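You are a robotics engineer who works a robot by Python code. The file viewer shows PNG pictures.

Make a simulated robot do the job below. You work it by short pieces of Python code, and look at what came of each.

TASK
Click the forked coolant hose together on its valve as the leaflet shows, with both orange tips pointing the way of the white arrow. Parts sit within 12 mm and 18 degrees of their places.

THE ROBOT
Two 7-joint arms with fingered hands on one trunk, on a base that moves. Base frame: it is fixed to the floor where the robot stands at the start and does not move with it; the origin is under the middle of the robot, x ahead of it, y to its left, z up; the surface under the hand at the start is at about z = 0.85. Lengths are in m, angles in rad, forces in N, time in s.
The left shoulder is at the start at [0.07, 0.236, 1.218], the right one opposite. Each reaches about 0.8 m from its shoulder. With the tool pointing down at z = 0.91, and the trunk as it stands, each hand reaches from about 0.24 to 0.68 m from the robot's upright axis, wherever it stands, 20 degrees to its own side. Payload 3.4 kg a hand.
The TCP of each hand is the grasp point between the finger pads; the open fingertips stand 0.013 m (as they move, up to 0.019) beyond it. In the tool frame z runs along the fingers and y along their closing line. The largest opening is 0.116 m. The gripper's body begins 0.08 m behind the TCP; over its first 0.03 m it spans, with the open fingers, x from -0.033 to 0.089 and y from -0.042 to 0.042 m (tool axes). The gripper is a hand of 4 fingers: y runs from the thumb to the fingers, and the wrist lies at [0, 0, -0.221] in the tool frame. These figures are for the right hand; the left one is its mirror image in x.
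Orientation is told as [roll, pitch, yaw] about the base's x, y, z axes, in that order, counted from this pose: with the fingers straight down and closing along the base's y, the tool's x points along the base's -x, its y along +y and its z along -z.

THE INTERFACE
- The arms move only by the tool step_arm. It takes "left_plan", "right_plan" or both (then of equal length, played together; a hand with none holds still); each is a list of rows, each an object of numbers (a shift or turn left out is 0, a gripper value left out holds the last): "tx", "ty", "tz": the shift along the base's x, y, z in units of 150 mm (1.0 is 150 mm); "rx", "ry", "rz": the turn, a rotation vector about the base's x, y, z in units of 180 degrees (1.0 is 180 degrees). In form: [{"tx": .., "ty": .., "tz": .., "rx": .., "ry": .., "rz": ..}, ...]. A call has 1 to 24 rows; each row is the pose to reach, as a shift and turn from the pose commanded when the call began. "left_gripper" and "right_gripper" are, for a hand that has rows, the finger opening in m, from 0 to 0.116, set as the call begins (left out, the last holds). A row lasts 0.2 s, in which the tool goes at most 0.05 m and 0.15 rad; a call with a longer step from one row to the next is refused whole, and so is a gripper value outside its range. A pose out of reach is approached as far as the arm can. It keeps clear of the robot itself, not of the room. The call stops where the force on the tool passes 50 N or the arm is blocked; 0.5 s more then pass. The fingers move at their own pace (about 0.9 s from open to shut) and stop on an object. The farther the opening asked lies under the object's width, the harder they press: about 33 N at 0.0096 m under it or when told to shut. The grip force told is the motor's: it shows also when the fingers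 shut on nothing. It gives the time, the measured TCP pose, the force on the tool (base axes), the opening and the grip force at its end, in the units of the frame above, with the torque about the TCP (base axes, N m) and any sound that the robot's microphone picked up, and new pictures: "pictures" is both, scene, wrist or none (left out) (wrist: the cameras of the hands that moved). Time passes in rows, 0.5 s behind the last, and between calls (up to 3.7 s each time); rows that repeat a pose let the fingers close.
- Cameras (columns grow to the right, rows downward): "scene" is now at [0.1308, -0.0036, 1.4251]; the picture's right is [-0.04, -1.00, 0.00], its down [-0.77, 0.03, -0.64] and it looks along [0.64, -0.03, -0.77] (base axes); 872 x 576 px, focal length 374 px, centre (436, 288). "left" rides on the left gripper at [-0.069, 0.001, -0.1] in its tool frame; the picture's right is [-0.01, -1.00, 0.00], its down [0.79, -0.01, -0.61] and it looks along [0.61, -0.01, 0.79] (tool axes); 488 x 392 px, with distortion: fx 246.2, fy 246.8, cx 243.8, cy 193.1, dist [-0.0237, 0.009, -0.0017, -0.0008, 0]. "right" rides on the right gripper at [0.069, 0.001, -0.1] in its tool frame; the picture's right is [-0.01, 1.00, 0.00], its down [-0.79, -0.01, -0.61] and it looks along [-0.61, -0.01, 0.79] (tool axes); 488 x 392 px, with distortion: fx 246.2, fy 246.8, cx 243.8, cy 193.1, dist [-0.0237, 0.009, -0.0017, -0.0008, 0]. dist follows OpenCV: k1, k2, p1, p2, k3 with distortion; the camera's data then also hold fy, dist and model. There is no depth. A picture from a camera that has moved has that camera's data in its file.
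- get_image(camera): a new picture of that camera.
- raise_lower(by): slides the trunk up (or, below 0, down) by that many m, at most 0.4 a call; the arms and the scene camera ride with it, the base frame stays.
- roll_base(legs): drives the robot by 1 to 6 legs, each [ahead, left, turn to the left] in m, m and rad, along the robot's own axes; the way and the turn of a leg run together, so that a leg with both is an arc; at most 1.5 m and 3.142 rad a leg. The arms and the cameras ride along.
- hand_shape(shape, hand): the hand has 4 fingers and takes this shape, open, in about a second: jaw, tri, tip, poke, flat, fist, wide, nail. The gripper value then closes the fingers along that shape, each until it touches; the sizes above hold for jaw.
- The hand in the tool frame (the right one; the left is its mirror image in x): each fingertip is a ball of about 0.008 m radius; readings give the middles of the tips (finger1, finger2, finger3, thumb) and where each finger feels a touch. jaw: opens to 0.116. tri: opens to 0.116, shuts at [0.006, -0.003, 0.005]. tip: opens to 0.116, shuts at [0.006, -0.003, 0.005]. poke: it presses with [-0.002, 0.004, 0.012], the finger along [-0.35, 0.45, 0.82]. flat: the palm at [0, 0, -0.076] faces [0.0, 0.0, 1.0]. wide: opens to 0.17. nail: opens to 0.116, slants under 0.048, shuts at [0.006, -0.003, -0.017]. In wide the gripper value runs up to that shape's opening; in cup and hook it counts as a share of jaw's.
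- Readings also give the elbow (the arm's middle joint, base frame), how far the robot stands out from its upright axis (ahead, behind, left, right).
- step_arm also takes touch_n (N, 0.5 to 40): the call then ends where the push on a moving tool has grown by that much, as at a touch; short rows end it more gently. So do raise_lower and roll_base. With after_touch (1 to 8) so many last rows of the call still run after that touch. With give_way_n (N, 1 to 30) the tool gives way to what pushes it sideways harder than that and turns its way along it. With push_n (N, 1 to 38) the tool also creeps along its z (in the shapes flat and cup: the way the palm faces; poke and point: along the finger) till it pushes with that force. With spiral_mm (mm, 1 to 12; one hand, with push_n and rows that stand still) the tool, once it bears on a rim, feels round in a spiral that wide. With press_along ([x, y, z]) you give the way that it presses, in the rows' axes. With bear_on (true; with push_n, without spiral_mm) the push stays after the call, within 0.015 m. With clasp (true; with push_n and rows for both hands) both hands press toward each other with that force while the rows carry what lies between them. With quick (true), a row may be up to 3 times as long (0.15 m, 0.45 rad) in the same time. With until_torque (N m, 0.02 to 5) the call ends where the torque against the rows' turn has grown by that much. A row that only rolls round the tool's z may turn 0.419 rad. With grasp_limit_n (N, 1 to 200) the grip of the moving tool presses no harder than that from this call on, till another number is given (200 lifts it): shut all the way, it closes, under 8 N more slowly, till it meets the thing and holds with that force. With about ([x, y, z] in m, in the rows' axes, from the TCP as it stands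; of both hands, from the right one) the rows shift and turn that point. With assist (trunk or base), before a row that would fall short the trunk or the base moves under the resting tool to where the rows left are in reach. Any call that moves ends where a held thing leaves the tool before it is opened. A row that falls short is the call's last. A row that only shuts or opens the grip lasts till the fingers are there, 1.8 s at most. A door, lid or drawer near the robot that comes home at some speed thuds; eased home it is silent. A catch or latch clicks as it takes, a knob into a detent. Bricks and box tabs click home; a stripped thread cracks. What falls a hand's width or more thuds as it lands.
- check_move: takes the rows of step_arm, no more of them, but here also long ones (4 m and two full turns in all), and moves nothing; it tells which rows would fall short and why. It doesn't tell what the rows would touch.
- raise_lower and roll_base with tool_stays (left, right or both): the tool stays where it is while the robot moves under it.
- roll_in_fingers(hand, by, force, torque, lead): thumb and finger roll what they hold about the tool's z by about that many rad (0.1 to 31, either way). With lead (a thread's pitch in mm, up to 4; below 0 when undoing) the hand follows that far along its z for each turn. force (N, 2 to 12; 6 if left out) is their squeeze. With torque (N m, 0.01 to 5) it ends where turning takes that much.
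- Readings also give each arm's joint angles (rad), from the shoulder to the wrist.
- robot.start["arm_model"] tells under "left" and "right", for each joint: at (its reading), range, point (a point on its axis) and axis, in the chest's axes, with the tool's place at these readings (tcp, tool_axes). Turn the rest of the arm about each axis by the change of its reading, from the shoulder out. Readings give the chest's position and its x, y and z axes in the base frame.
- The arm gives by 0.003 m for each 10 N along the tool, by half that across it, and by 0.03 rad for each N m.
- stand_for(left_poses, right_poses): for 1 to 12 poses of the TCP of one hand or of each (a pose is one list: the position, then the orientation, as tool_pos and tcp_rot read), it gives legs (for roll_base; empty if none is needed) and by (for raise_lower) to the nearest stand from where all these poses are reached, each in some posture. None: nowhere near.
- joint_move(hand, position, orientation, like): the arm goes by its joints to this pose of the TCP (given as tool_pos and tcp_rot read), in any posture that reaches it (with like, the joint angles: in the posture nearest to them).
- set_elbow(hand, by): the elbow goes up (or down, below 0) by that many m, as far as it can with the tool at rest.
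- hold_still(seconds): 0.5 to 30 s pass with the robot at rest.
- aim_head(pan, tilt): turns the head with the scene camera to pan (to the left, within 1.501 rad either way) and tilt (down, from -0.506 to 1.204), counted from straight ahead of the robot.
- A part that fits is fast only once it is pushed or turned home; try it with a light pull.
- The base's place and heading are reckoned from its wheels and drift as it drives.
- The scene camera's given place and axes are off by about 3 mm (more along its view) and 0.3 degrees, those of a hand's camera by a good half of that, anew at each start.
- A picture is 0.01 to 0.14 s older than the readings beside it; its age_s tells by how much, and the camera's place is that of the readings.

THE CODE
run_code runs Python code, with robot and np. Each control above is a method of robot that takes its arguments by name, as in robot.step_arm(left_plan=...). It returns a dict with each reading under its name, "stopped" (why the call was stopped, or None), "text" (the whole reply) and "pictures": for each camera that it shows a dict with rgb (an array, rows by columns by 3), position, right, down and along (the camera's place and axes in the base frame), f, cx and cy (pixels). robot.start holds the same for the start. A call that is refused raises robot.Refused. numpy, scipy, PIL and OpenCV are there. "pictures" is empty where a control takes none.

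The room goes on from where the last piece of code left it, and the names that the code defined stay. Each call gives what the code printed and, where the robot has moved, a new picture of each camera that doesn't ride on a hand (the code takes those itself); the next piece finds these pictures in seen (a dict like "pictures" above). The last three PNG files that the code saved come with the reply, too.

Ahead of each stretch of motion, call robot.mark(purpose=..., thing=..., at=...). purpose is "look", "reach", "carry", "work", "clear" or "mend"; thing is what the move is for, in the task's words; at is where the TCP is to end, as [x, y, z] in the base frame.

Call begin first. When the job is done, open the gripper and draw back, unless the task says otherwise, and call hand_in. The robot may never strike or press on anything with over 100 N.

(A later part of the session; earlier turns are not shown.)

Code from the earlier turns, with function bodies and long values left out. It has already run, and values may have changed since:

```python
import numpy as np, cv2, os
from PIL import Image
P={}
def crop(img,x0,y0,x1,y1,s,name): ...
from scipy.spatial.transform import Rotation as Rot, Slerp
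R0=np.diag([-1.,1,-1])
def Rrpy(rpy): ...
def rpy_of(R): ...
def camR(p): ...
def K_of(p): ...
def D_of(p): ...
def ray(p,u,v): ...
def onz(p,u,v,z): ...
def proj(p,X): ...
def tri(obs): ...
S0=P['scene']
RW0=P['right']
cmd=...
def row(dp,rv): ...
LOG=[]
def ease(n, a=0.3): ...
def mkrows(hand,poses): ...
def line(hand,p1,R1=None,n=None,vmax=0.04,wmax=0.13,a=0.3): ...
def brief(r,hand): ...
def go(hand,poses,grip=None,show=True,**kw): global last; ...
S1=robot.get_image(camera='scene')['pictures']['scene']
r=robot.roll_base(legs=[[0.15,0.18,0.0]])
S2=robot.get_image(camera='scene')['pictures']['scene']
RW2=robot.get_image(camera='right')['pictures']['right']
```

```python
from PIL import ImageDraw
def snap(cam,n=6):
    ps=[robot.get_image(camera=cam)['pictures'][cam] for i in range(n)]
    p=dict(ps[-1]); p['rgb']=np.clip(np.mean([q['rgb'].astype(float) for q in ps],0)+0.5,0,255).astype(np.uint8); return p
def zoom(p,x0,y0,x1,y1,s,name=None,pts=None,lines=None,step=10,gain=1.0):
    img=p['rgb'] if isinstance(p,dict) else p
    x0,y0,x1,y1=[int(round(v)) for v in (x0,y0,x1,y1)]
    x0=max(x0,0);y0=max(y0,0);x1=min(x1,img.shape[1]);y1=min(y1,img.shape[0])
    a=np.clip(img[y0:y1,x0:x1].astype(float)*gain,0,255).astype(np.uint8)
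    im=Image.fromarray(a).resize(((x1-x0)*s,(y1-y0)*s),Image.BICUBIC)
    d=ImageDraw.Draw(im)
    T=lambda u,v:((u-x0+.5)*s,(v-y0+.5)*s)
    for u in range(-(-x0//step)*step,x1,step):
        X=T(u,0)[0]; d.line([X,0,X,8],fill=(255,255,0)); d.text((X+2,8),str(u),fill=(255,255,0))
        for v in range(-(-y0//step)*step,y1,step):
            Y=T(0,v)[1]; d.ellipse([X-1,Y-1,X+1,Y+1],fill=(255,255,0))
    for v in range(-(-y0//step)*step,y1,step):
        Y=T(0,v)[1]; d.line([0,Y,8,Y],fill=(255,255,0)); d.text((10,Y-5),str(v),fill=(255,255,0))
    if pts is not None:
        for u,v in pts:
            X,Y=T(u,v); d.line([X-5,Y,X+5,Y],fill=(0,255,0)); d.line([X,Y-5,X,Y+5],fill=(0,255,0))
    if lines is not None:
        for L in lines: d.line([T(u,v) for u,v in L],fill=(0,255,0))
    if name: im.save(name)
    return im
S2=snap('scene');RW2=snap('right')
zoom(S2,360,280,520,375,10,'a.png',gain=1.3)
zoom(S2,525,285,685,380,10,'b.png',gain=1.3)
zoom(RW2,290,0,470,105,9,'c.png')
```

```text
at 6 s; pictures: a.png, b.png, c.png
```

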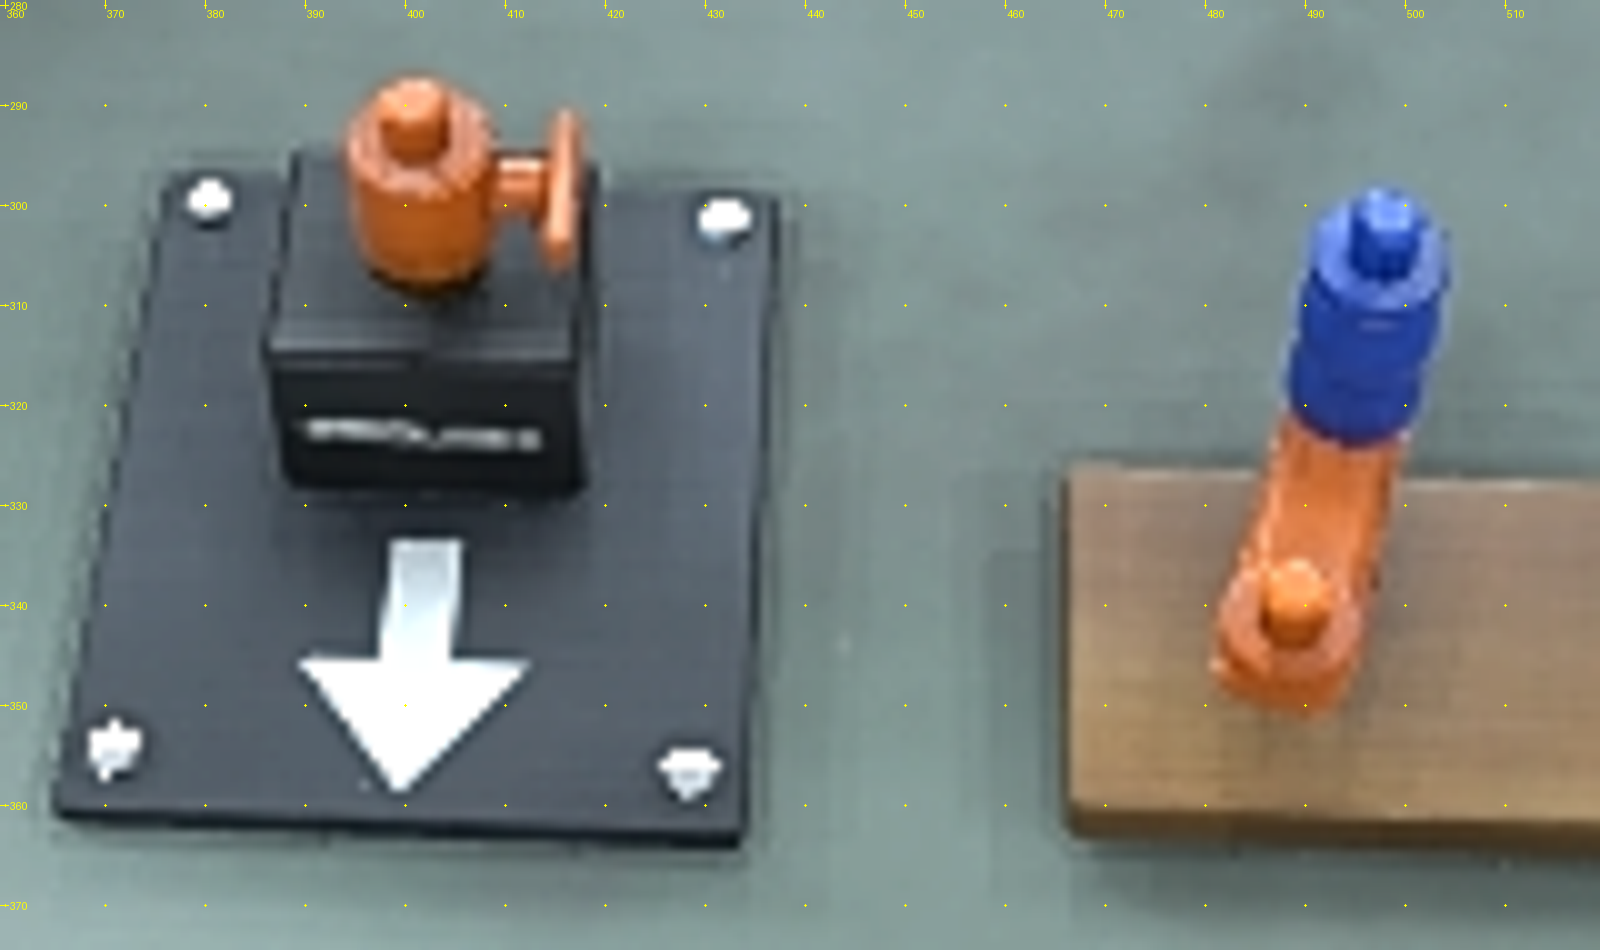

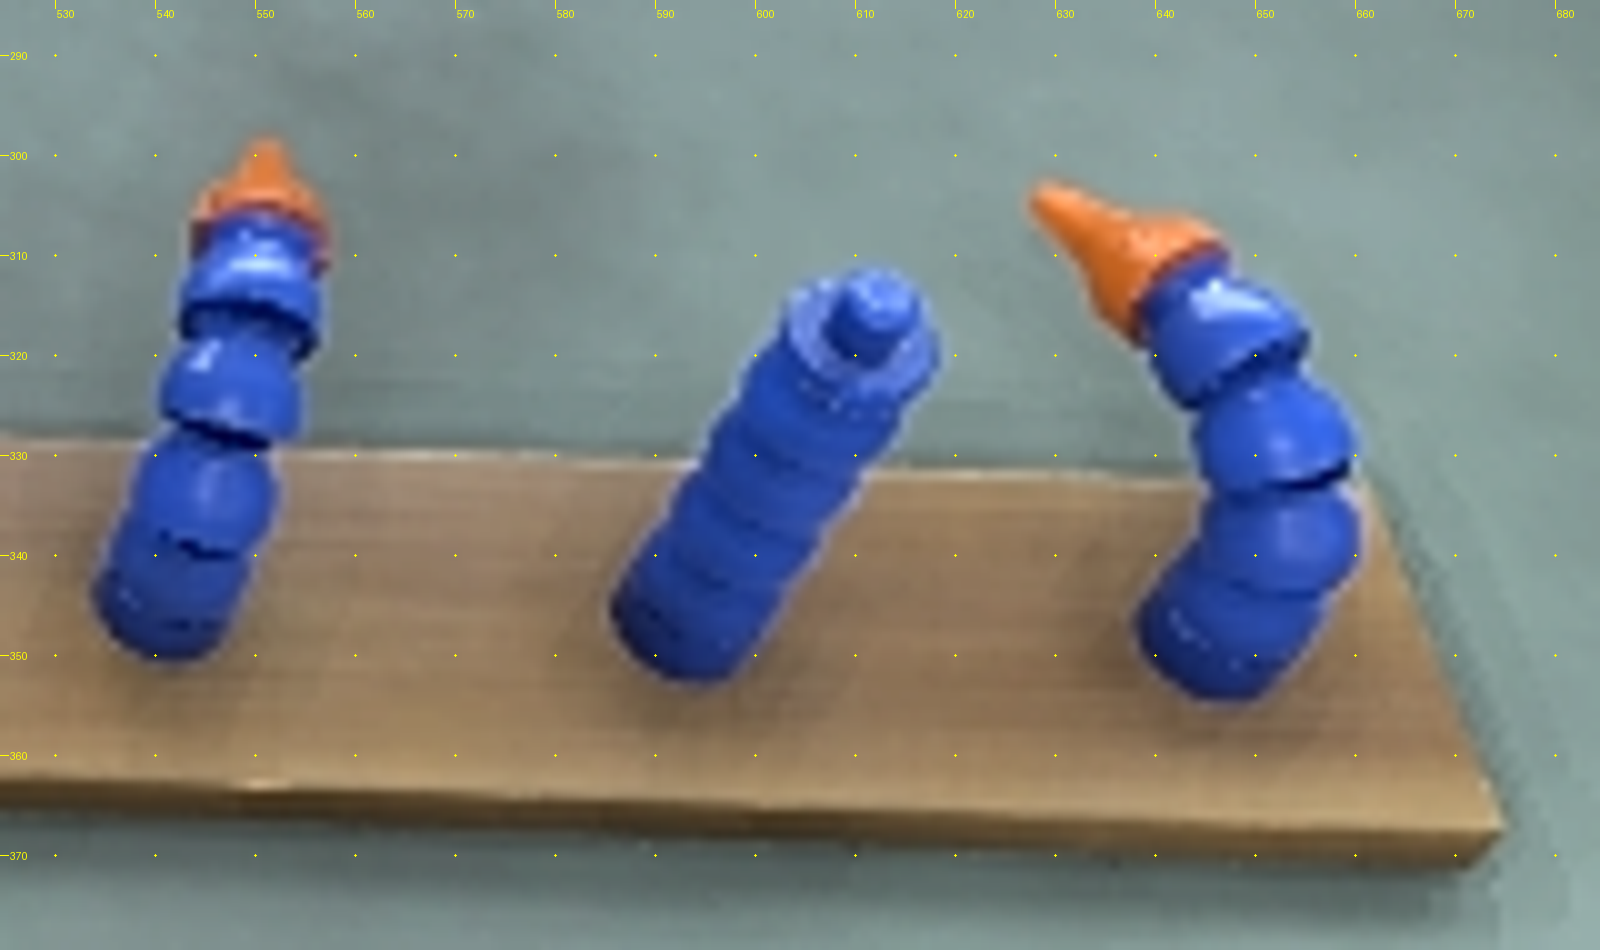

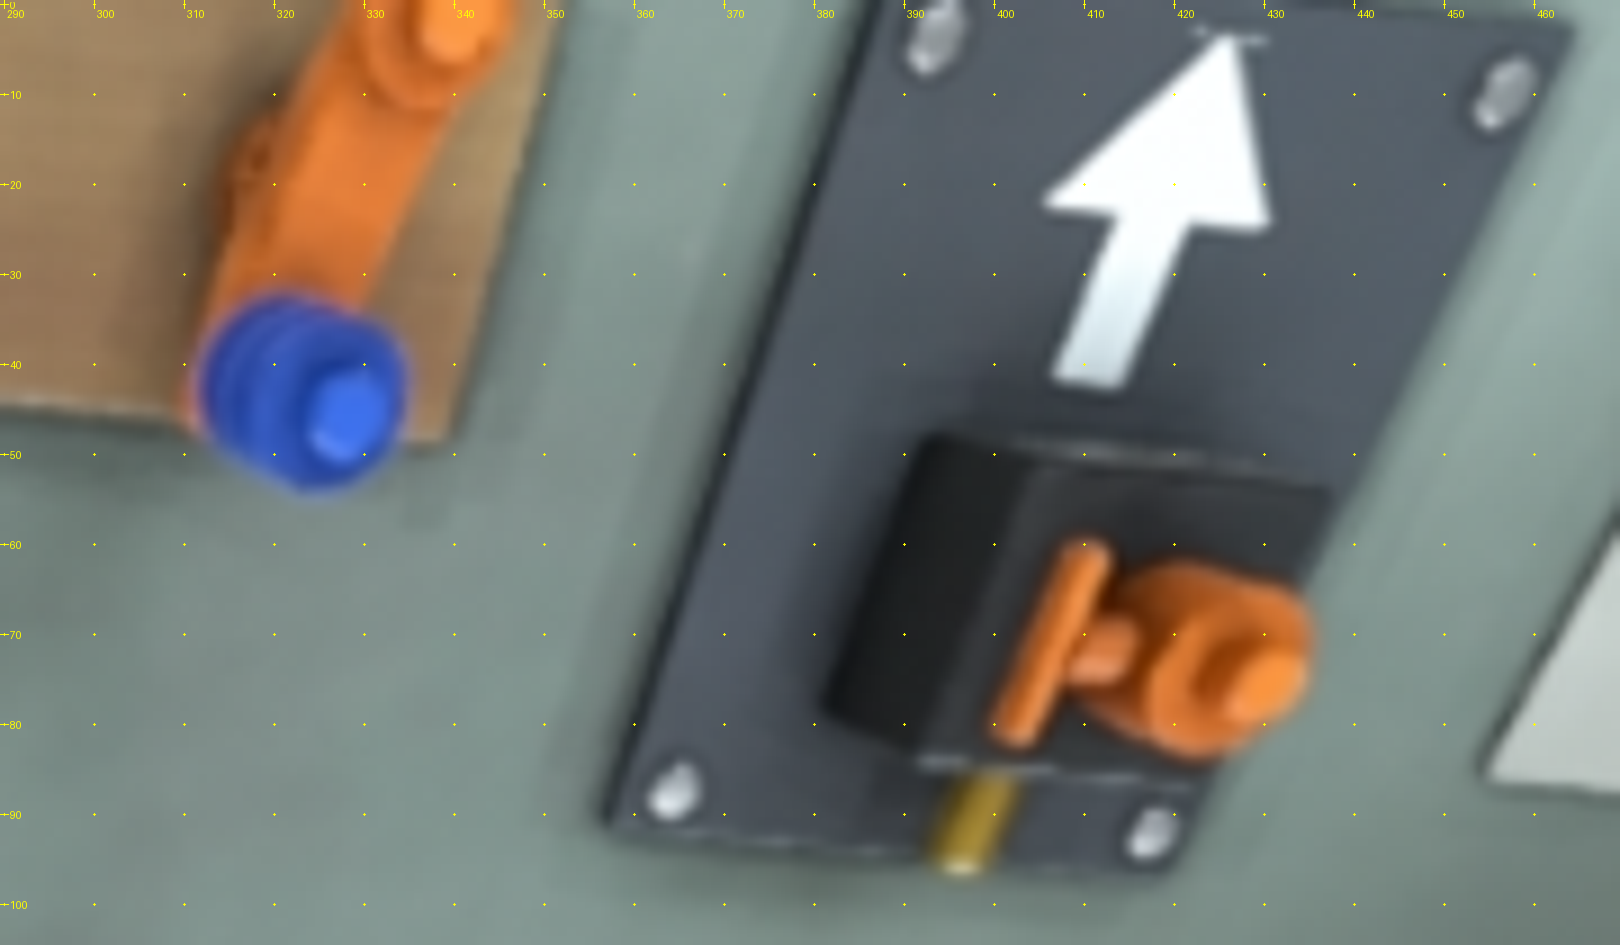

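```python
zoom(RW2,110,0,290,80,9,'a.png')
zoom(RW0,235,72,488,178,6,'b.png')
zoom(S1,270,225,555,312,6,'c.png',gain=1.3)
```

```text
at 6 s; pictures: a.png, b.png, c.png
```

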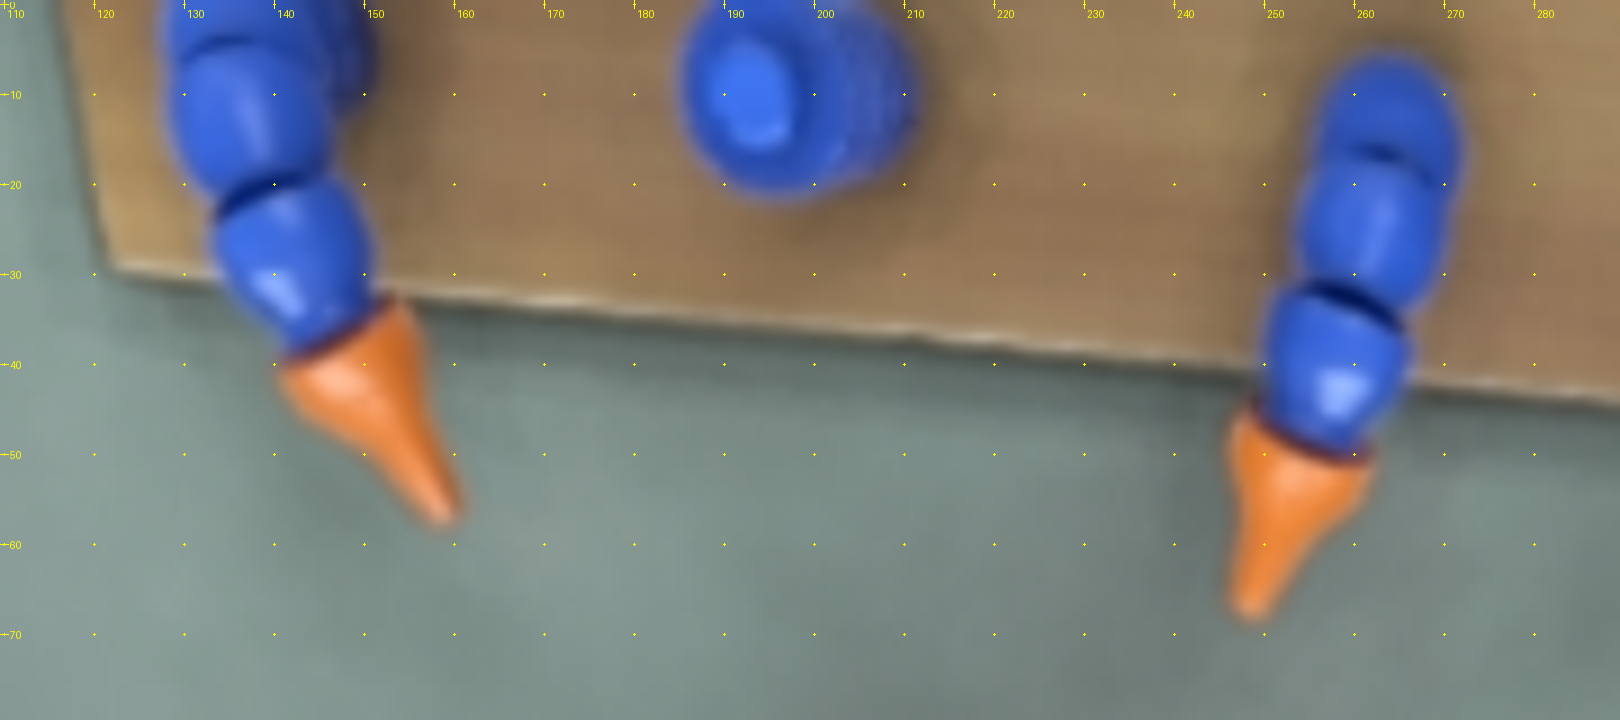

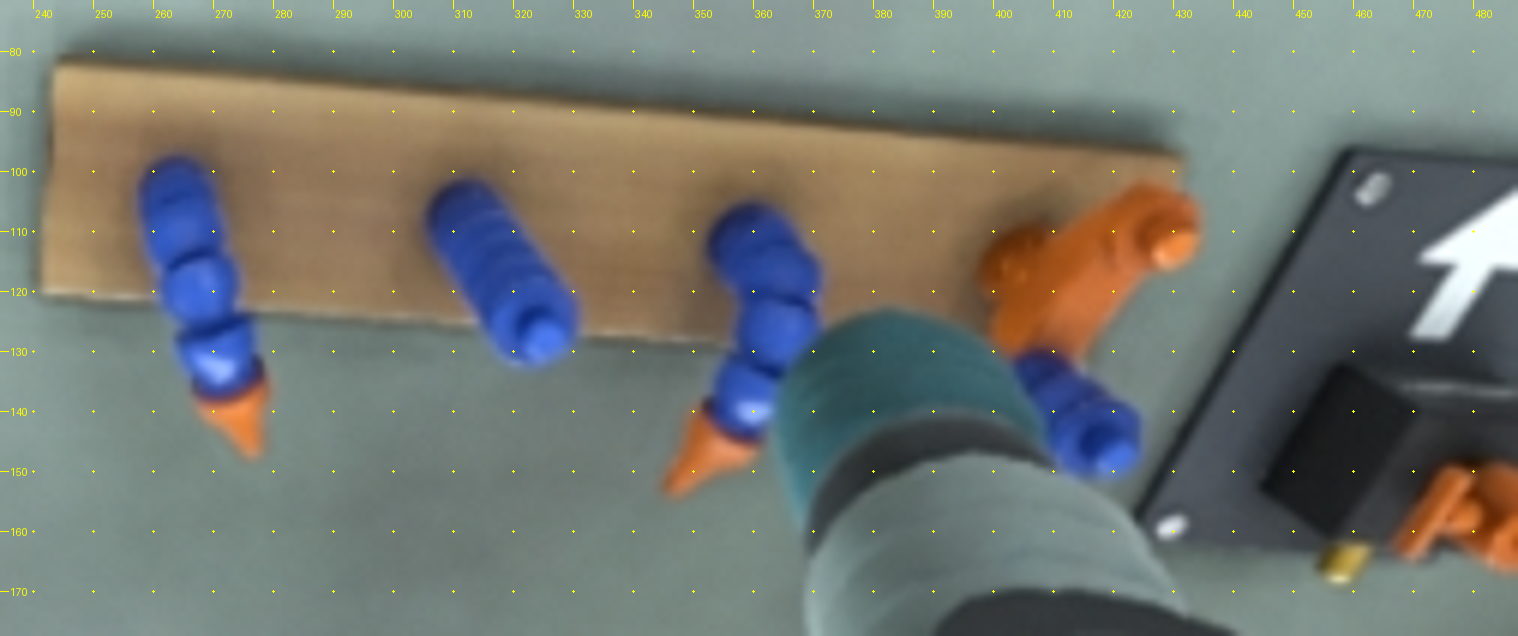

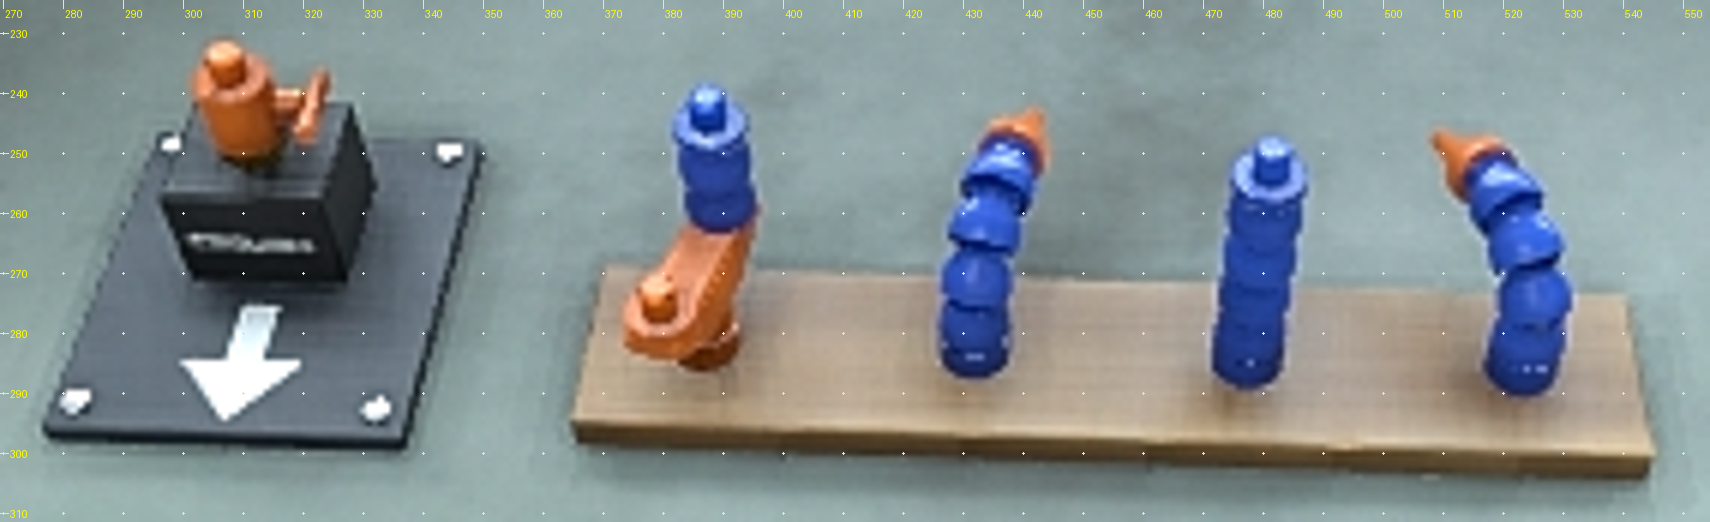

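```python
from scipy.optimize import least_squares
VIEWS={'S1':(S1,'scene',0),'RW0':(RW0,'right',0),'S2':(S2,'scene',1),'RW2':(RW2,'right',1)}
OBS={
 'valve':{'S1':(306.8,233.6),'S2':(400.9,289.8),'RW2':(430.3,75.7)},
 'Yhi':{'S1':(387.2,240.9),'S2':(498.1,300.7),'RW2':(328.4,45.6),'RW0':(420.2,147.5)},
 'Ylo':{'S1':(378.7,273.0),'S2':(489.1,338.4),'RW2':(340.4,0.8),'RW0':(429.8,112.3)},
 'str':{'S1':(481.5,249.5),'S2':(612.8,314.2),'RW2':(193.0,9.6),'RW0':(324.9,128.2)},
 'tipA':{'S1':(442.3,243.3),'S2':(551.2,299.6),'RW2':(248.7,67.3),'RW0':(346.5,153.3)},
 'tipB':{'S1':(509.2,247.3),'S2':(628.9,304.0),'RW2':(158.8,56.5),'RW0':(276.4,146.6)},
 'rFR':{'S1':(545.3,300.5),'S2':(674.8,367.3),'RW0':(243.8,82.3)},
 'rBR':{'S1':(539.8,273.5),'S2':(661,332.8),'RW0':(241.3,120.6),'RW2':(121.8,29.6)},
 'rFL':{'S1':(365,294.6),'S2':(466.3,359.6),'RW0':(431.8,97.7)},
 'rBL':{'S1':(370.2,268.8),'S2':(466.2,326),'RW2':(339.2,48.9)},
 'sFL':{'S1':(282.2,290.9),'S2':(371,354),'RW2':(456.8,9.8)},
 'sFR':{'S1':(332.2,292.3),'S2':(428.4,356.2),'RW2':(393.6,3.2),'RW0':(463.3,103)},
 'sBL':{'S1':(297.8,248.2),'S2':(380.3,299.2),'RW2':(417.6,92)},
 'sBR':{'S1':(344.3,249.6),'S2':(431.9,301.2),'RW2':(364.5,87.3),'RW0':(429.7,159.2)},
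 'arrL':{'S1':(299.3,284.3),'S2':(389,345.3),'RW2':(430.8,25.2)},
 'arrR':{'S1':(319.8,284.7),'S2':(412.6,345.7),'RW2':(405.2,22.3),'RW0':(471,115)},
 'arrT':{'S1':(307,294.8),'S2':(399.3,359.2),'RW2':(426.3,2.8)},
}
def adj(p,e,b=None):
    q=dict(p); C=camR(p); pos=np.array(p['position'])+C.T@e[:3]; C=(C.T@Rot.from_rotvec(e[3:6]).as_matrix()).T
    if b is not None:
        Rb=Rot.from_rotvec([0,0,b[2]]).as_matrix(); pos=Rb@pos+np.array([b[0],b[1],0]); C=C@Rb.T
    q['position']=pos;q['right'],q['down'],q['along']=C; return q
E={'scene':np.zeros(6),'right':np.zeros(6)}
def bundle(OBS,VIEWS,verbose=True):
    names=list(OBS); vn=list(VIEWS)
    X0=[tri([(VIEWS[v][0],*uv) for v,uv in OBS[n].items()])[0] for n in names]
    def cams(x):
        return {v:adj(p,(x[0:6] if c=='scene' else x[6:12])+x[15+6*i:21+6*i],x[12:15] if st==0 else None) for i,(v,(p,c,st)) in enumerate(VIEWS.items())}
    o=15+6*len(vn)
    def f(x):
        C=cams(x); res=[x[0:3]/0.003,x[3:6]/0.005,x[6:9]/0.0017,x[9:12]/0.003,x[12:14]/0.006,x[14:15]/0.01]
        for i in range(len(vn)): res+= [x[15+6*i:18+6*i]/0.0004,x[18+6*i:21+6*i]/0.001]
        for v in vn:
            idx=[i for i,n in enumerate(names) if v in OBS[n]]
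            if not idx: continue
            res.append(((proj(C[v],x[o:].reshape(-1,3)[idx])-np.array([OBS[names[i]][v] for i in idx]))/0.4).ravel())
        return np.concatenate(res)
    s=least_squares(f,np.r_[np.zeros(o),np.ravel(X0)],loss='soft_l1',f_scale=2,x_scale=0.001)
    cov=np.linalg.inv(s.jac.T@s.jac); sd=np.sqrt(np.diag(cov))
    X={n:s.x[o+3*i:o+3*i+3] for i,n in enumerate(names)}; C=cams(s.x)
    E['scene']=s.x[0:6];E['right']=s.x[6:12]
    if verbose:
        print('scene',s.x[0:6],'\nright',s.x[6:12],'\nbase',s.x[12:15],'cost',s.cost)
        for i,n in enumerate(names): print(n,X[n],'sd',sd[o+3*i:o+3*i+3],'maxres %.2f'%max(np.abs(proj(C[v],X[n])[0]-uv).max() for v,uv in OBS[n].items()))
    return X,C
X,C=bundle(OBS,VIEWS)
az=lambda d:np.degrees(np.arctan2(d[1],d[0]))
print('plate az',az(X['sBL']-X['sFL']),az(X['sBR']-X['sFR']),'Y az',az(X['Yhi']-X['Ylo']),np.linalg.norm((X['Yhi']-X['Ylo'])[:2]))
zr=np.mean([X[k][2] for k in ('rFR','rBR','rFL','rBL')]);print('rack z',zr)
for n,uv in dict(A=(541.2,344.3),S=(593.2,346.4),B=(646,348.2)).items(): print(n,onz(C['S2'],*uv,zr))
```

```text
scene [ 0.0003 -0.0013 -0.0022  0.0041 -0.0012 -0.0013] 
right [ 0.0001 -0.0004  0.0007 -0.0001 -0.0002  0.0009] 
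base [0.0038 0.0042 0.0011] cost 13.826536066279711
valve [0.6837 0.2283 0.9438] sd [0.0025 0.0028 0.0043] maxres 0.22
Yhi [0.6455 0.0707 0.9543] sd [0.0022 0.0019 0.0042] maxres 0.40
Ylo [0.5985 0.0875 0.9182] sd [0.002  0.002  0.0045] maxres 0.25
str [ 0.6069 -0.0996  0.9627] sd [0.002  0.0021 0.0041] maxres 0.24
tipA [ 0.6778 -0.0328  0.9129] sd [0.0025 0.002  0.0047] maxres 0.41
tipB [ 0.6627 -0.1659  0.9124] sd [0.0024 0.0026 0.0048] maxres 0.19
rFR [ 0.5625 -0.225   0.866 ] sd [0.0022 0.003  0.0053] maxres 0.24
rBR [ 0.6311 -0.2304  0.8663] sd [0.0024 0.0031 0.0053] maxres 0.25
rFL [0.5914 0.1208 0.8643] sd [0.0022 0.0023 0.0051] maxres 0.39
rBL [0.6595 0.1154 0.865 ] sd [0.0024 0.0022 0.0052] maxres 0.22
sFL [0.6087 0.2836 0.8637] sd [0.0023 0.0033 0.0052] maxres 0.11
sFR [0.6007 0.1849 0.8636] sd [0.0022 0.0026 0.0051] maxres 0.25
sBL [0.7277 0.2747 0.8635] sd [0.003  0.0033 0.0053] maxres 0.70
sBR [0.7197 0.1753 0.8632] sd [0.0028 0.0026 0.0052] maxres 0.13
arrL [0.6275 0.2546 0.8602] sd [0.0024 0.0031 0.0052] maxres 0.33
arrR [0.6239 0.2127 0.8617] sd [0.0023 0.0028 0.0051] maxres 0.39
arrT [0.5998 0.2353 0.8597] sd [0.0022 0.0029 0.0052] maxres 0.36
plate az -4.253866193060333 -4.61933195381951 Y az -19.65209111849925 0.04988375456513566
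rack z 0.8654097347277369
A [ 0.6159 -0.012   0.8654]
S [ 0.6083 -0.1015  0.8654]
B [ 0.6012 -0.1919  0.8654]
at 6 s; pictures: none, as the robot has not moved
```

```python
robot.mark(purpose='reach',thing='straight hose piece',at=[0.607,-0.100,0.925])
r=robot.hand_shape(shape='tri',hand='right'); print(r['text'])
W=snap('right',2); zoom(W,0,0,488,392,2,'a.png',step=50)
```

```text
t: 6.8
left_tool_pos: [0.369, 0.5881, 1.1019]
left_tcp_rot: [0.004, 0.0, 0.503]
left_contact_force: [0.6, 0.3, -0.2]
left_moment: [0.0, 0.03, 0.0]
left_width: 0.1158
left_finger_force: 0.1
left_shape: jaw
left_fingertips: [[-0.0192, 0.0656, 0.0048], [0.0192, 0.0662, 0.0055], [0.0188, -0.0659, 0.0054], [-0.02, -0.0658, 0.005]]
left_joint angles: [1.698, 2.147, -1.21, 2.482, -1.234, 1.909, -0.691]
left_elbow: [0.0976, 0.6666, 1.2164]
right_tool_pos: [0.6726, -0.0412, 1.2236]
right_tcp_rot: [-0.001, 0.002, 0.003]
right_contact_force: [-0.8, -0.8, 0.4]
right_moment: [0.0, 0.01, 0.02]
right_width: 0.1157
right_finger_force: 0.0
right_shape: tri
right_fingertips: [[0.0192, 0.0654, 0.0047], [-0.0186, 0.066, 0.0051], [-0.0193, -0.066, 0.0058], [0.0193, -0.0669, 0.0049]]
right_joint angles: [1.957, 0.646, -1.44, 1.251, -1.374, 2.009, 2.239]
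right_elbow: [0.4425, -0.1897, 1.3148]
trunk travel left (down, up): [-0.726, 0.214]
robot x, y, heading: [0.1512, 0.1857, 0.002]
stands out: [0.57, 0.263, 0.547, 0.445]
chest position: [0.1548, 0.1871, 1.2192]
chest axes: [[1.0, 0.003, -0.0016], [-0.003, 1.0, -0.0005], [0.0016, 0.0005, 1.0]]
head pan, tilt: [-0.044, 0.878]
at 7 s; pictures: scene, a.png
```

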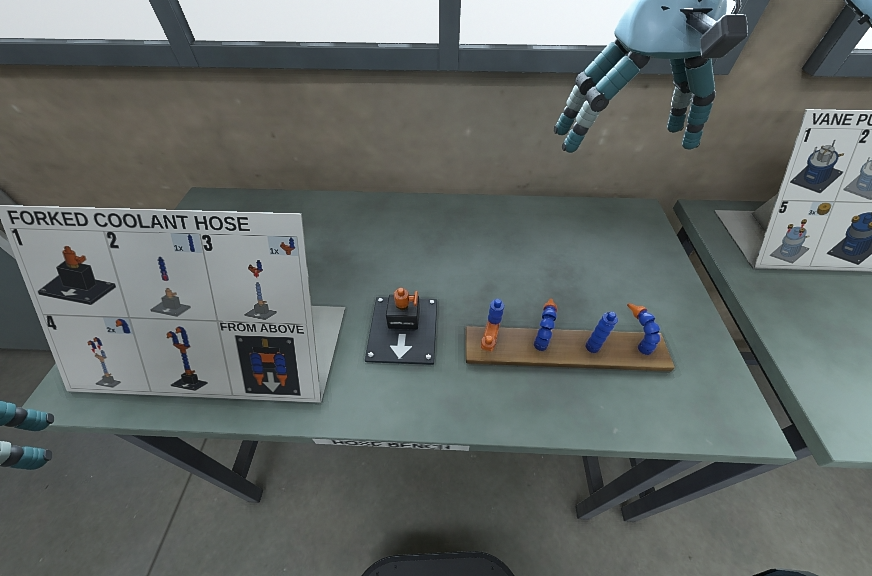

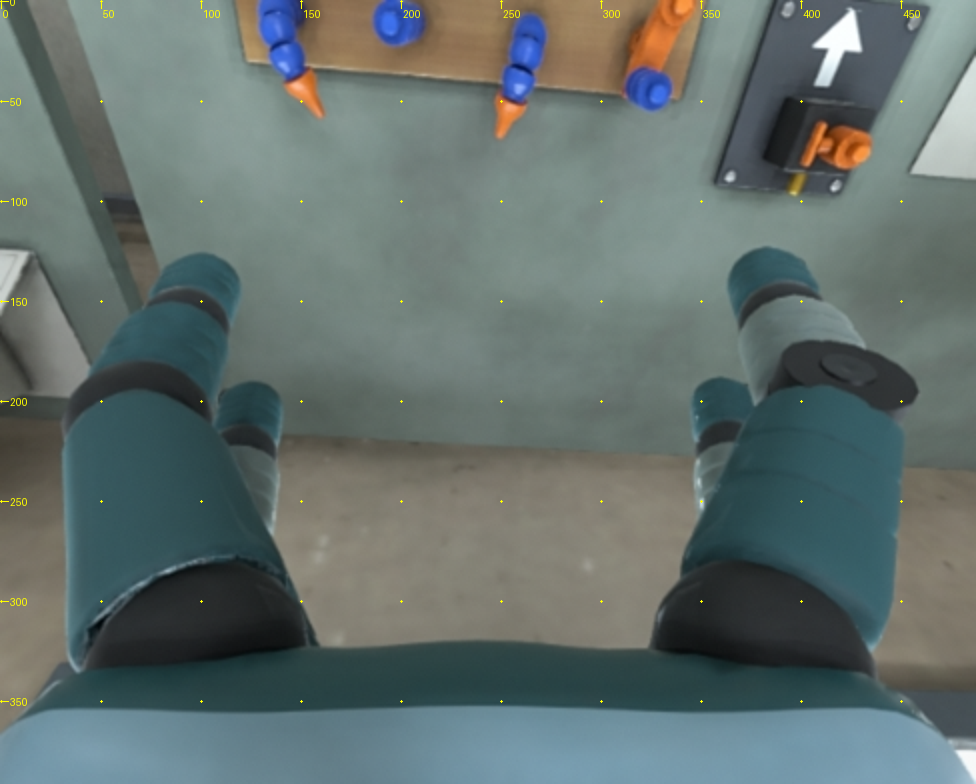

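```python
cmd['right']=(np.array(r['right_tool_pos']),Rrpy(r['right_tcp_rot']))
for yaw in (0,0.2,0.4):
    ps=[(np.array(p),Rrpy([0,0,yaw])) for p in ([0.607,-0.1,1.02],[0.607,-0.1,0.92],[0.607,-0.1,1.03],[0.684,0.228,1.03],[0.684,0.228,0.98])]
    print(yaw,robot.check_move(right_plan=mkrows('right',ps))['text'])
```

```text
0 every row is in reach
right fingertips at the last pose, as now bent (base frame): [[0.664, 0.293, 0.975], [0.702, 0.293, 0.975], [0.702, 0.161, 0.975], [0.664, 0.161, 0.975]]
0.2 every row is in reach
right fingertips at the last pose, as now bent (base frame): [[0.651, 0.288, 0.975], [0.688, 0.295, 0.975], [0.715, 0.166, 0.975], [0.677, 0.158, 0.975]]
0.4 every row is in reach
right fingertips at the last pose, as now bent (base frame): [[0.64, 0.28, 0.975], [0.675, 0.295, 0.975], [0.726, 0.174, 0.975], [0.691, 0.159, 0.975]]
at 7 s; pictures: scene
```

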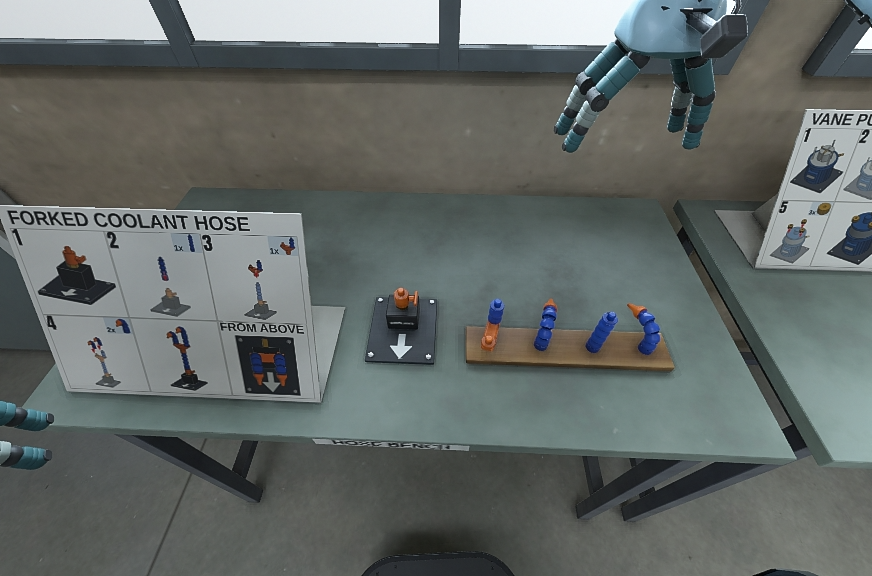

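```python
Rs=Rrpy([0,0,0.2])
r=go('right',line('right',[0.611,-0.099,0.995],Rs),grip=0.042)
W3=snap('right'); S3=snap('scene'); print({k:v for k,v in W3.items() if k!='rgb'})
zoom(W3,0,0,488,392,3,'a.png',step=20,pts=proj(adj(W3,E['right']),[X['str'],X['tipA'],X['tipB'],X['Yhi'],X['Ylo']]))
zoom(S3,520,180,760,380,5,'b.png',step=20)
```

```text
t: 9.8
right_tool_pos: [0.6098, -0.099, 0.9946]
right_tcp_rot: [-0.004, 0.001, 0.197]
right_contact_force: [-1.1, 0.1, -0.1]
right_moment: [0.0, -0.02, 0.01]
right_width: 0.0418
right_finger_force: 0.1
right_shape: tri
right_fingertips: [[0.0183, 0.0278, 0.0048], [-0.0186, 0.0266, 0.0052], [-0.0183, -0.0279, 0.0052], [0.0189, -0.0286, 0.0045]]
right_joint angles: [1.681, 1.129, -1.714, 1.873, -1.543, 1.517, 2.117]
right_elbow: [0.368, -0.2846, 1.231]
right joints allow a turn about the tool's z of: [0.873, -5.061]
{'position': array([ 0.5418, -0.1125,  1.0953]), 'right': array([-0.1866,  0.9824, -0.0043]), 'down': array([0.7805, 0.151 , 0.6066]), 'along': array([ 0.5966,  0.1099, -0.7949]), 'f': 246.2, 'cx': 243.8, 'cy': 193.1, 'fy': 246.8, 'dist': array([-0.0237,  0.009 , -0.0017, -0.0008,  0.    ]), 'model': 'radial', 'age_s': 0.037}
at 10 s; pictures: scene, a.png, b.png
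```

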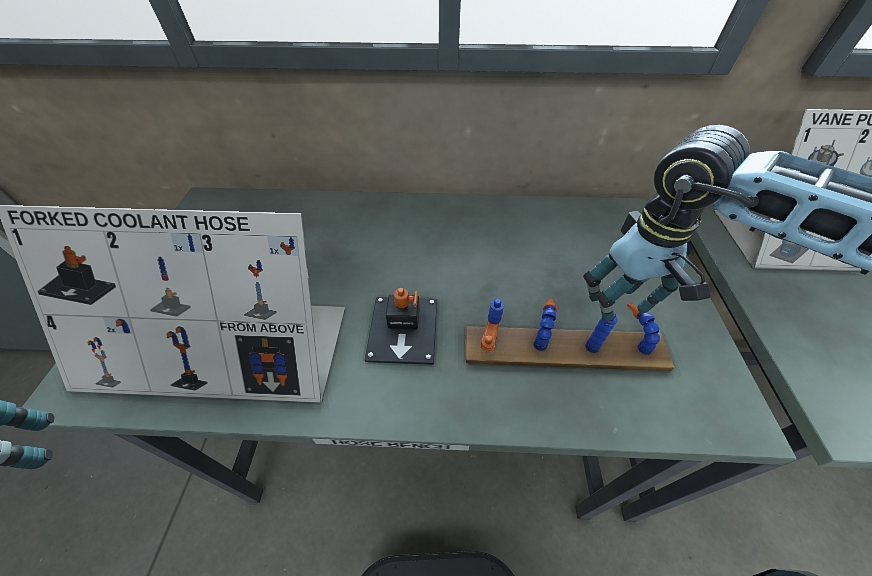

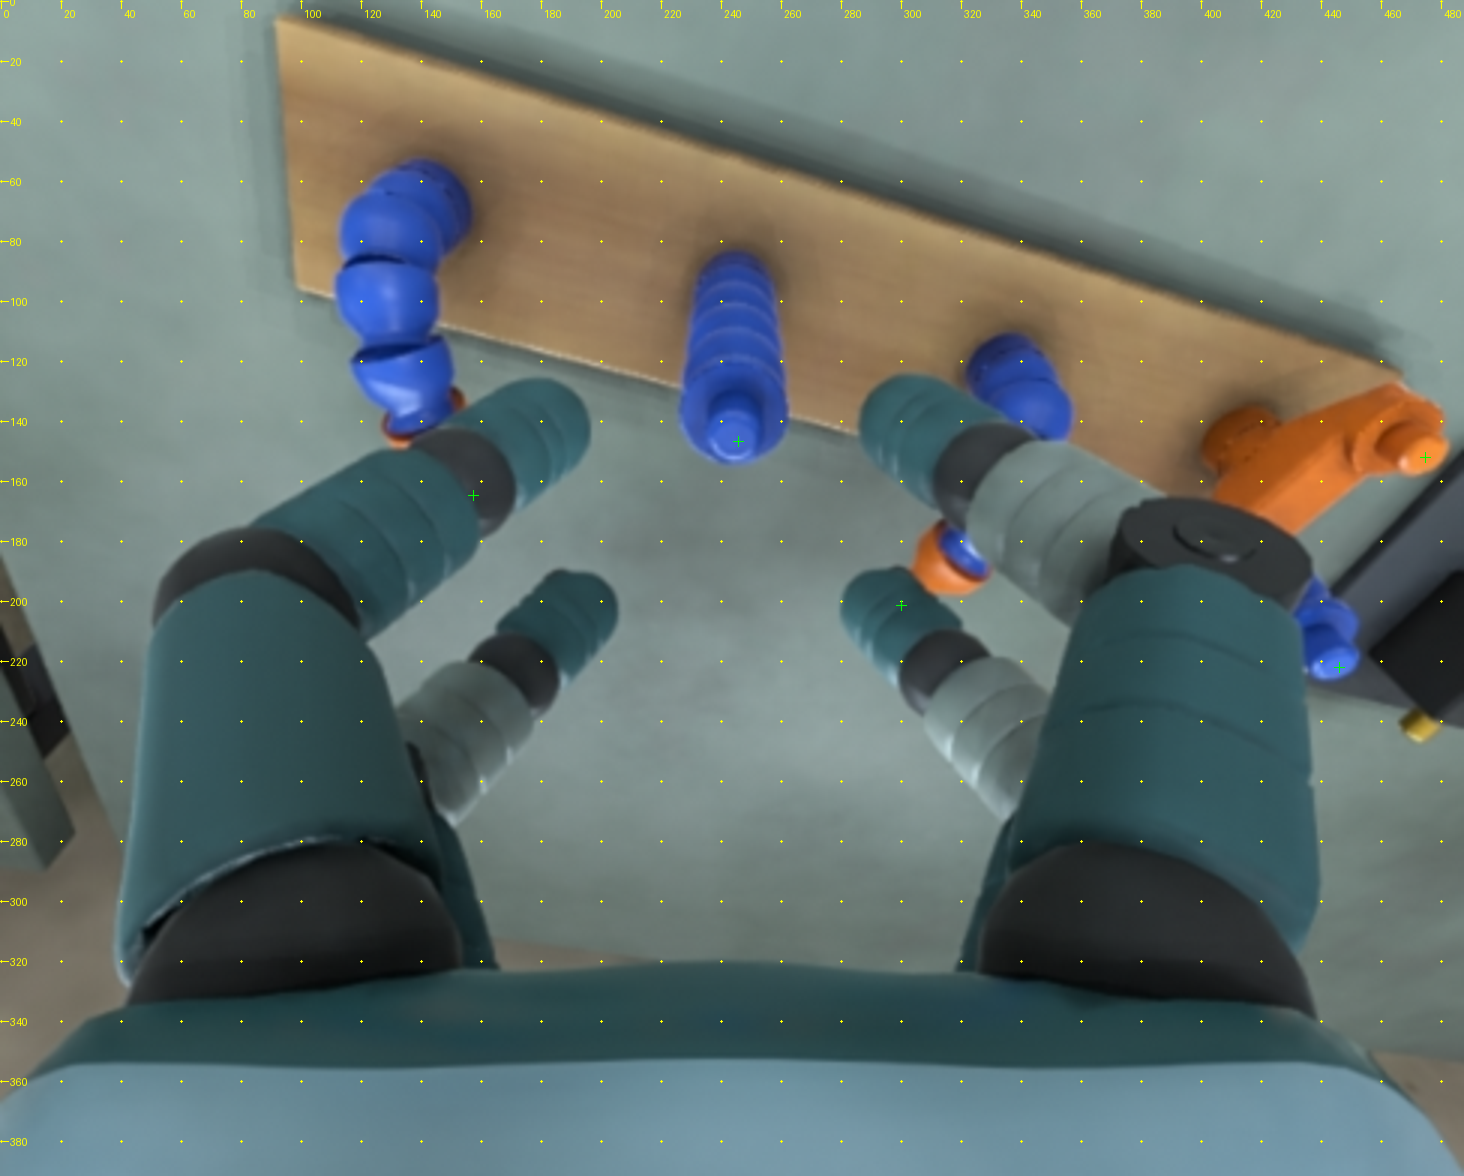

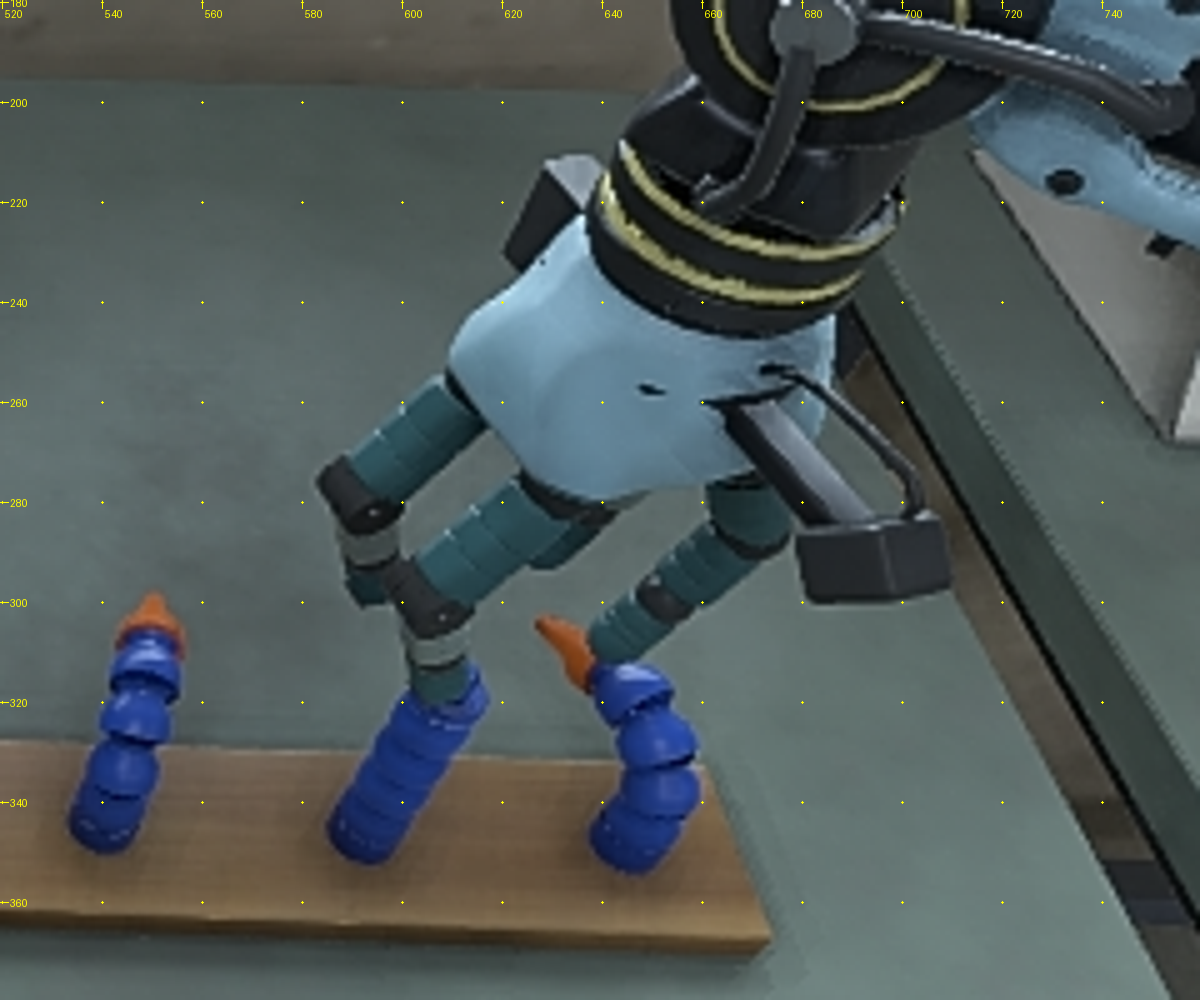

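```python
zoom(W3,205,75,285,165,12,'a.png',gain=1.2)
zoom(W3,385,110,488,255,9,'b.png',gain=1.2)
zoom(W3,85,0,185,160,8,'c.png',gain=1.2)
```

```text
at 10 s; pictures: a.png, b.png, c.png
```

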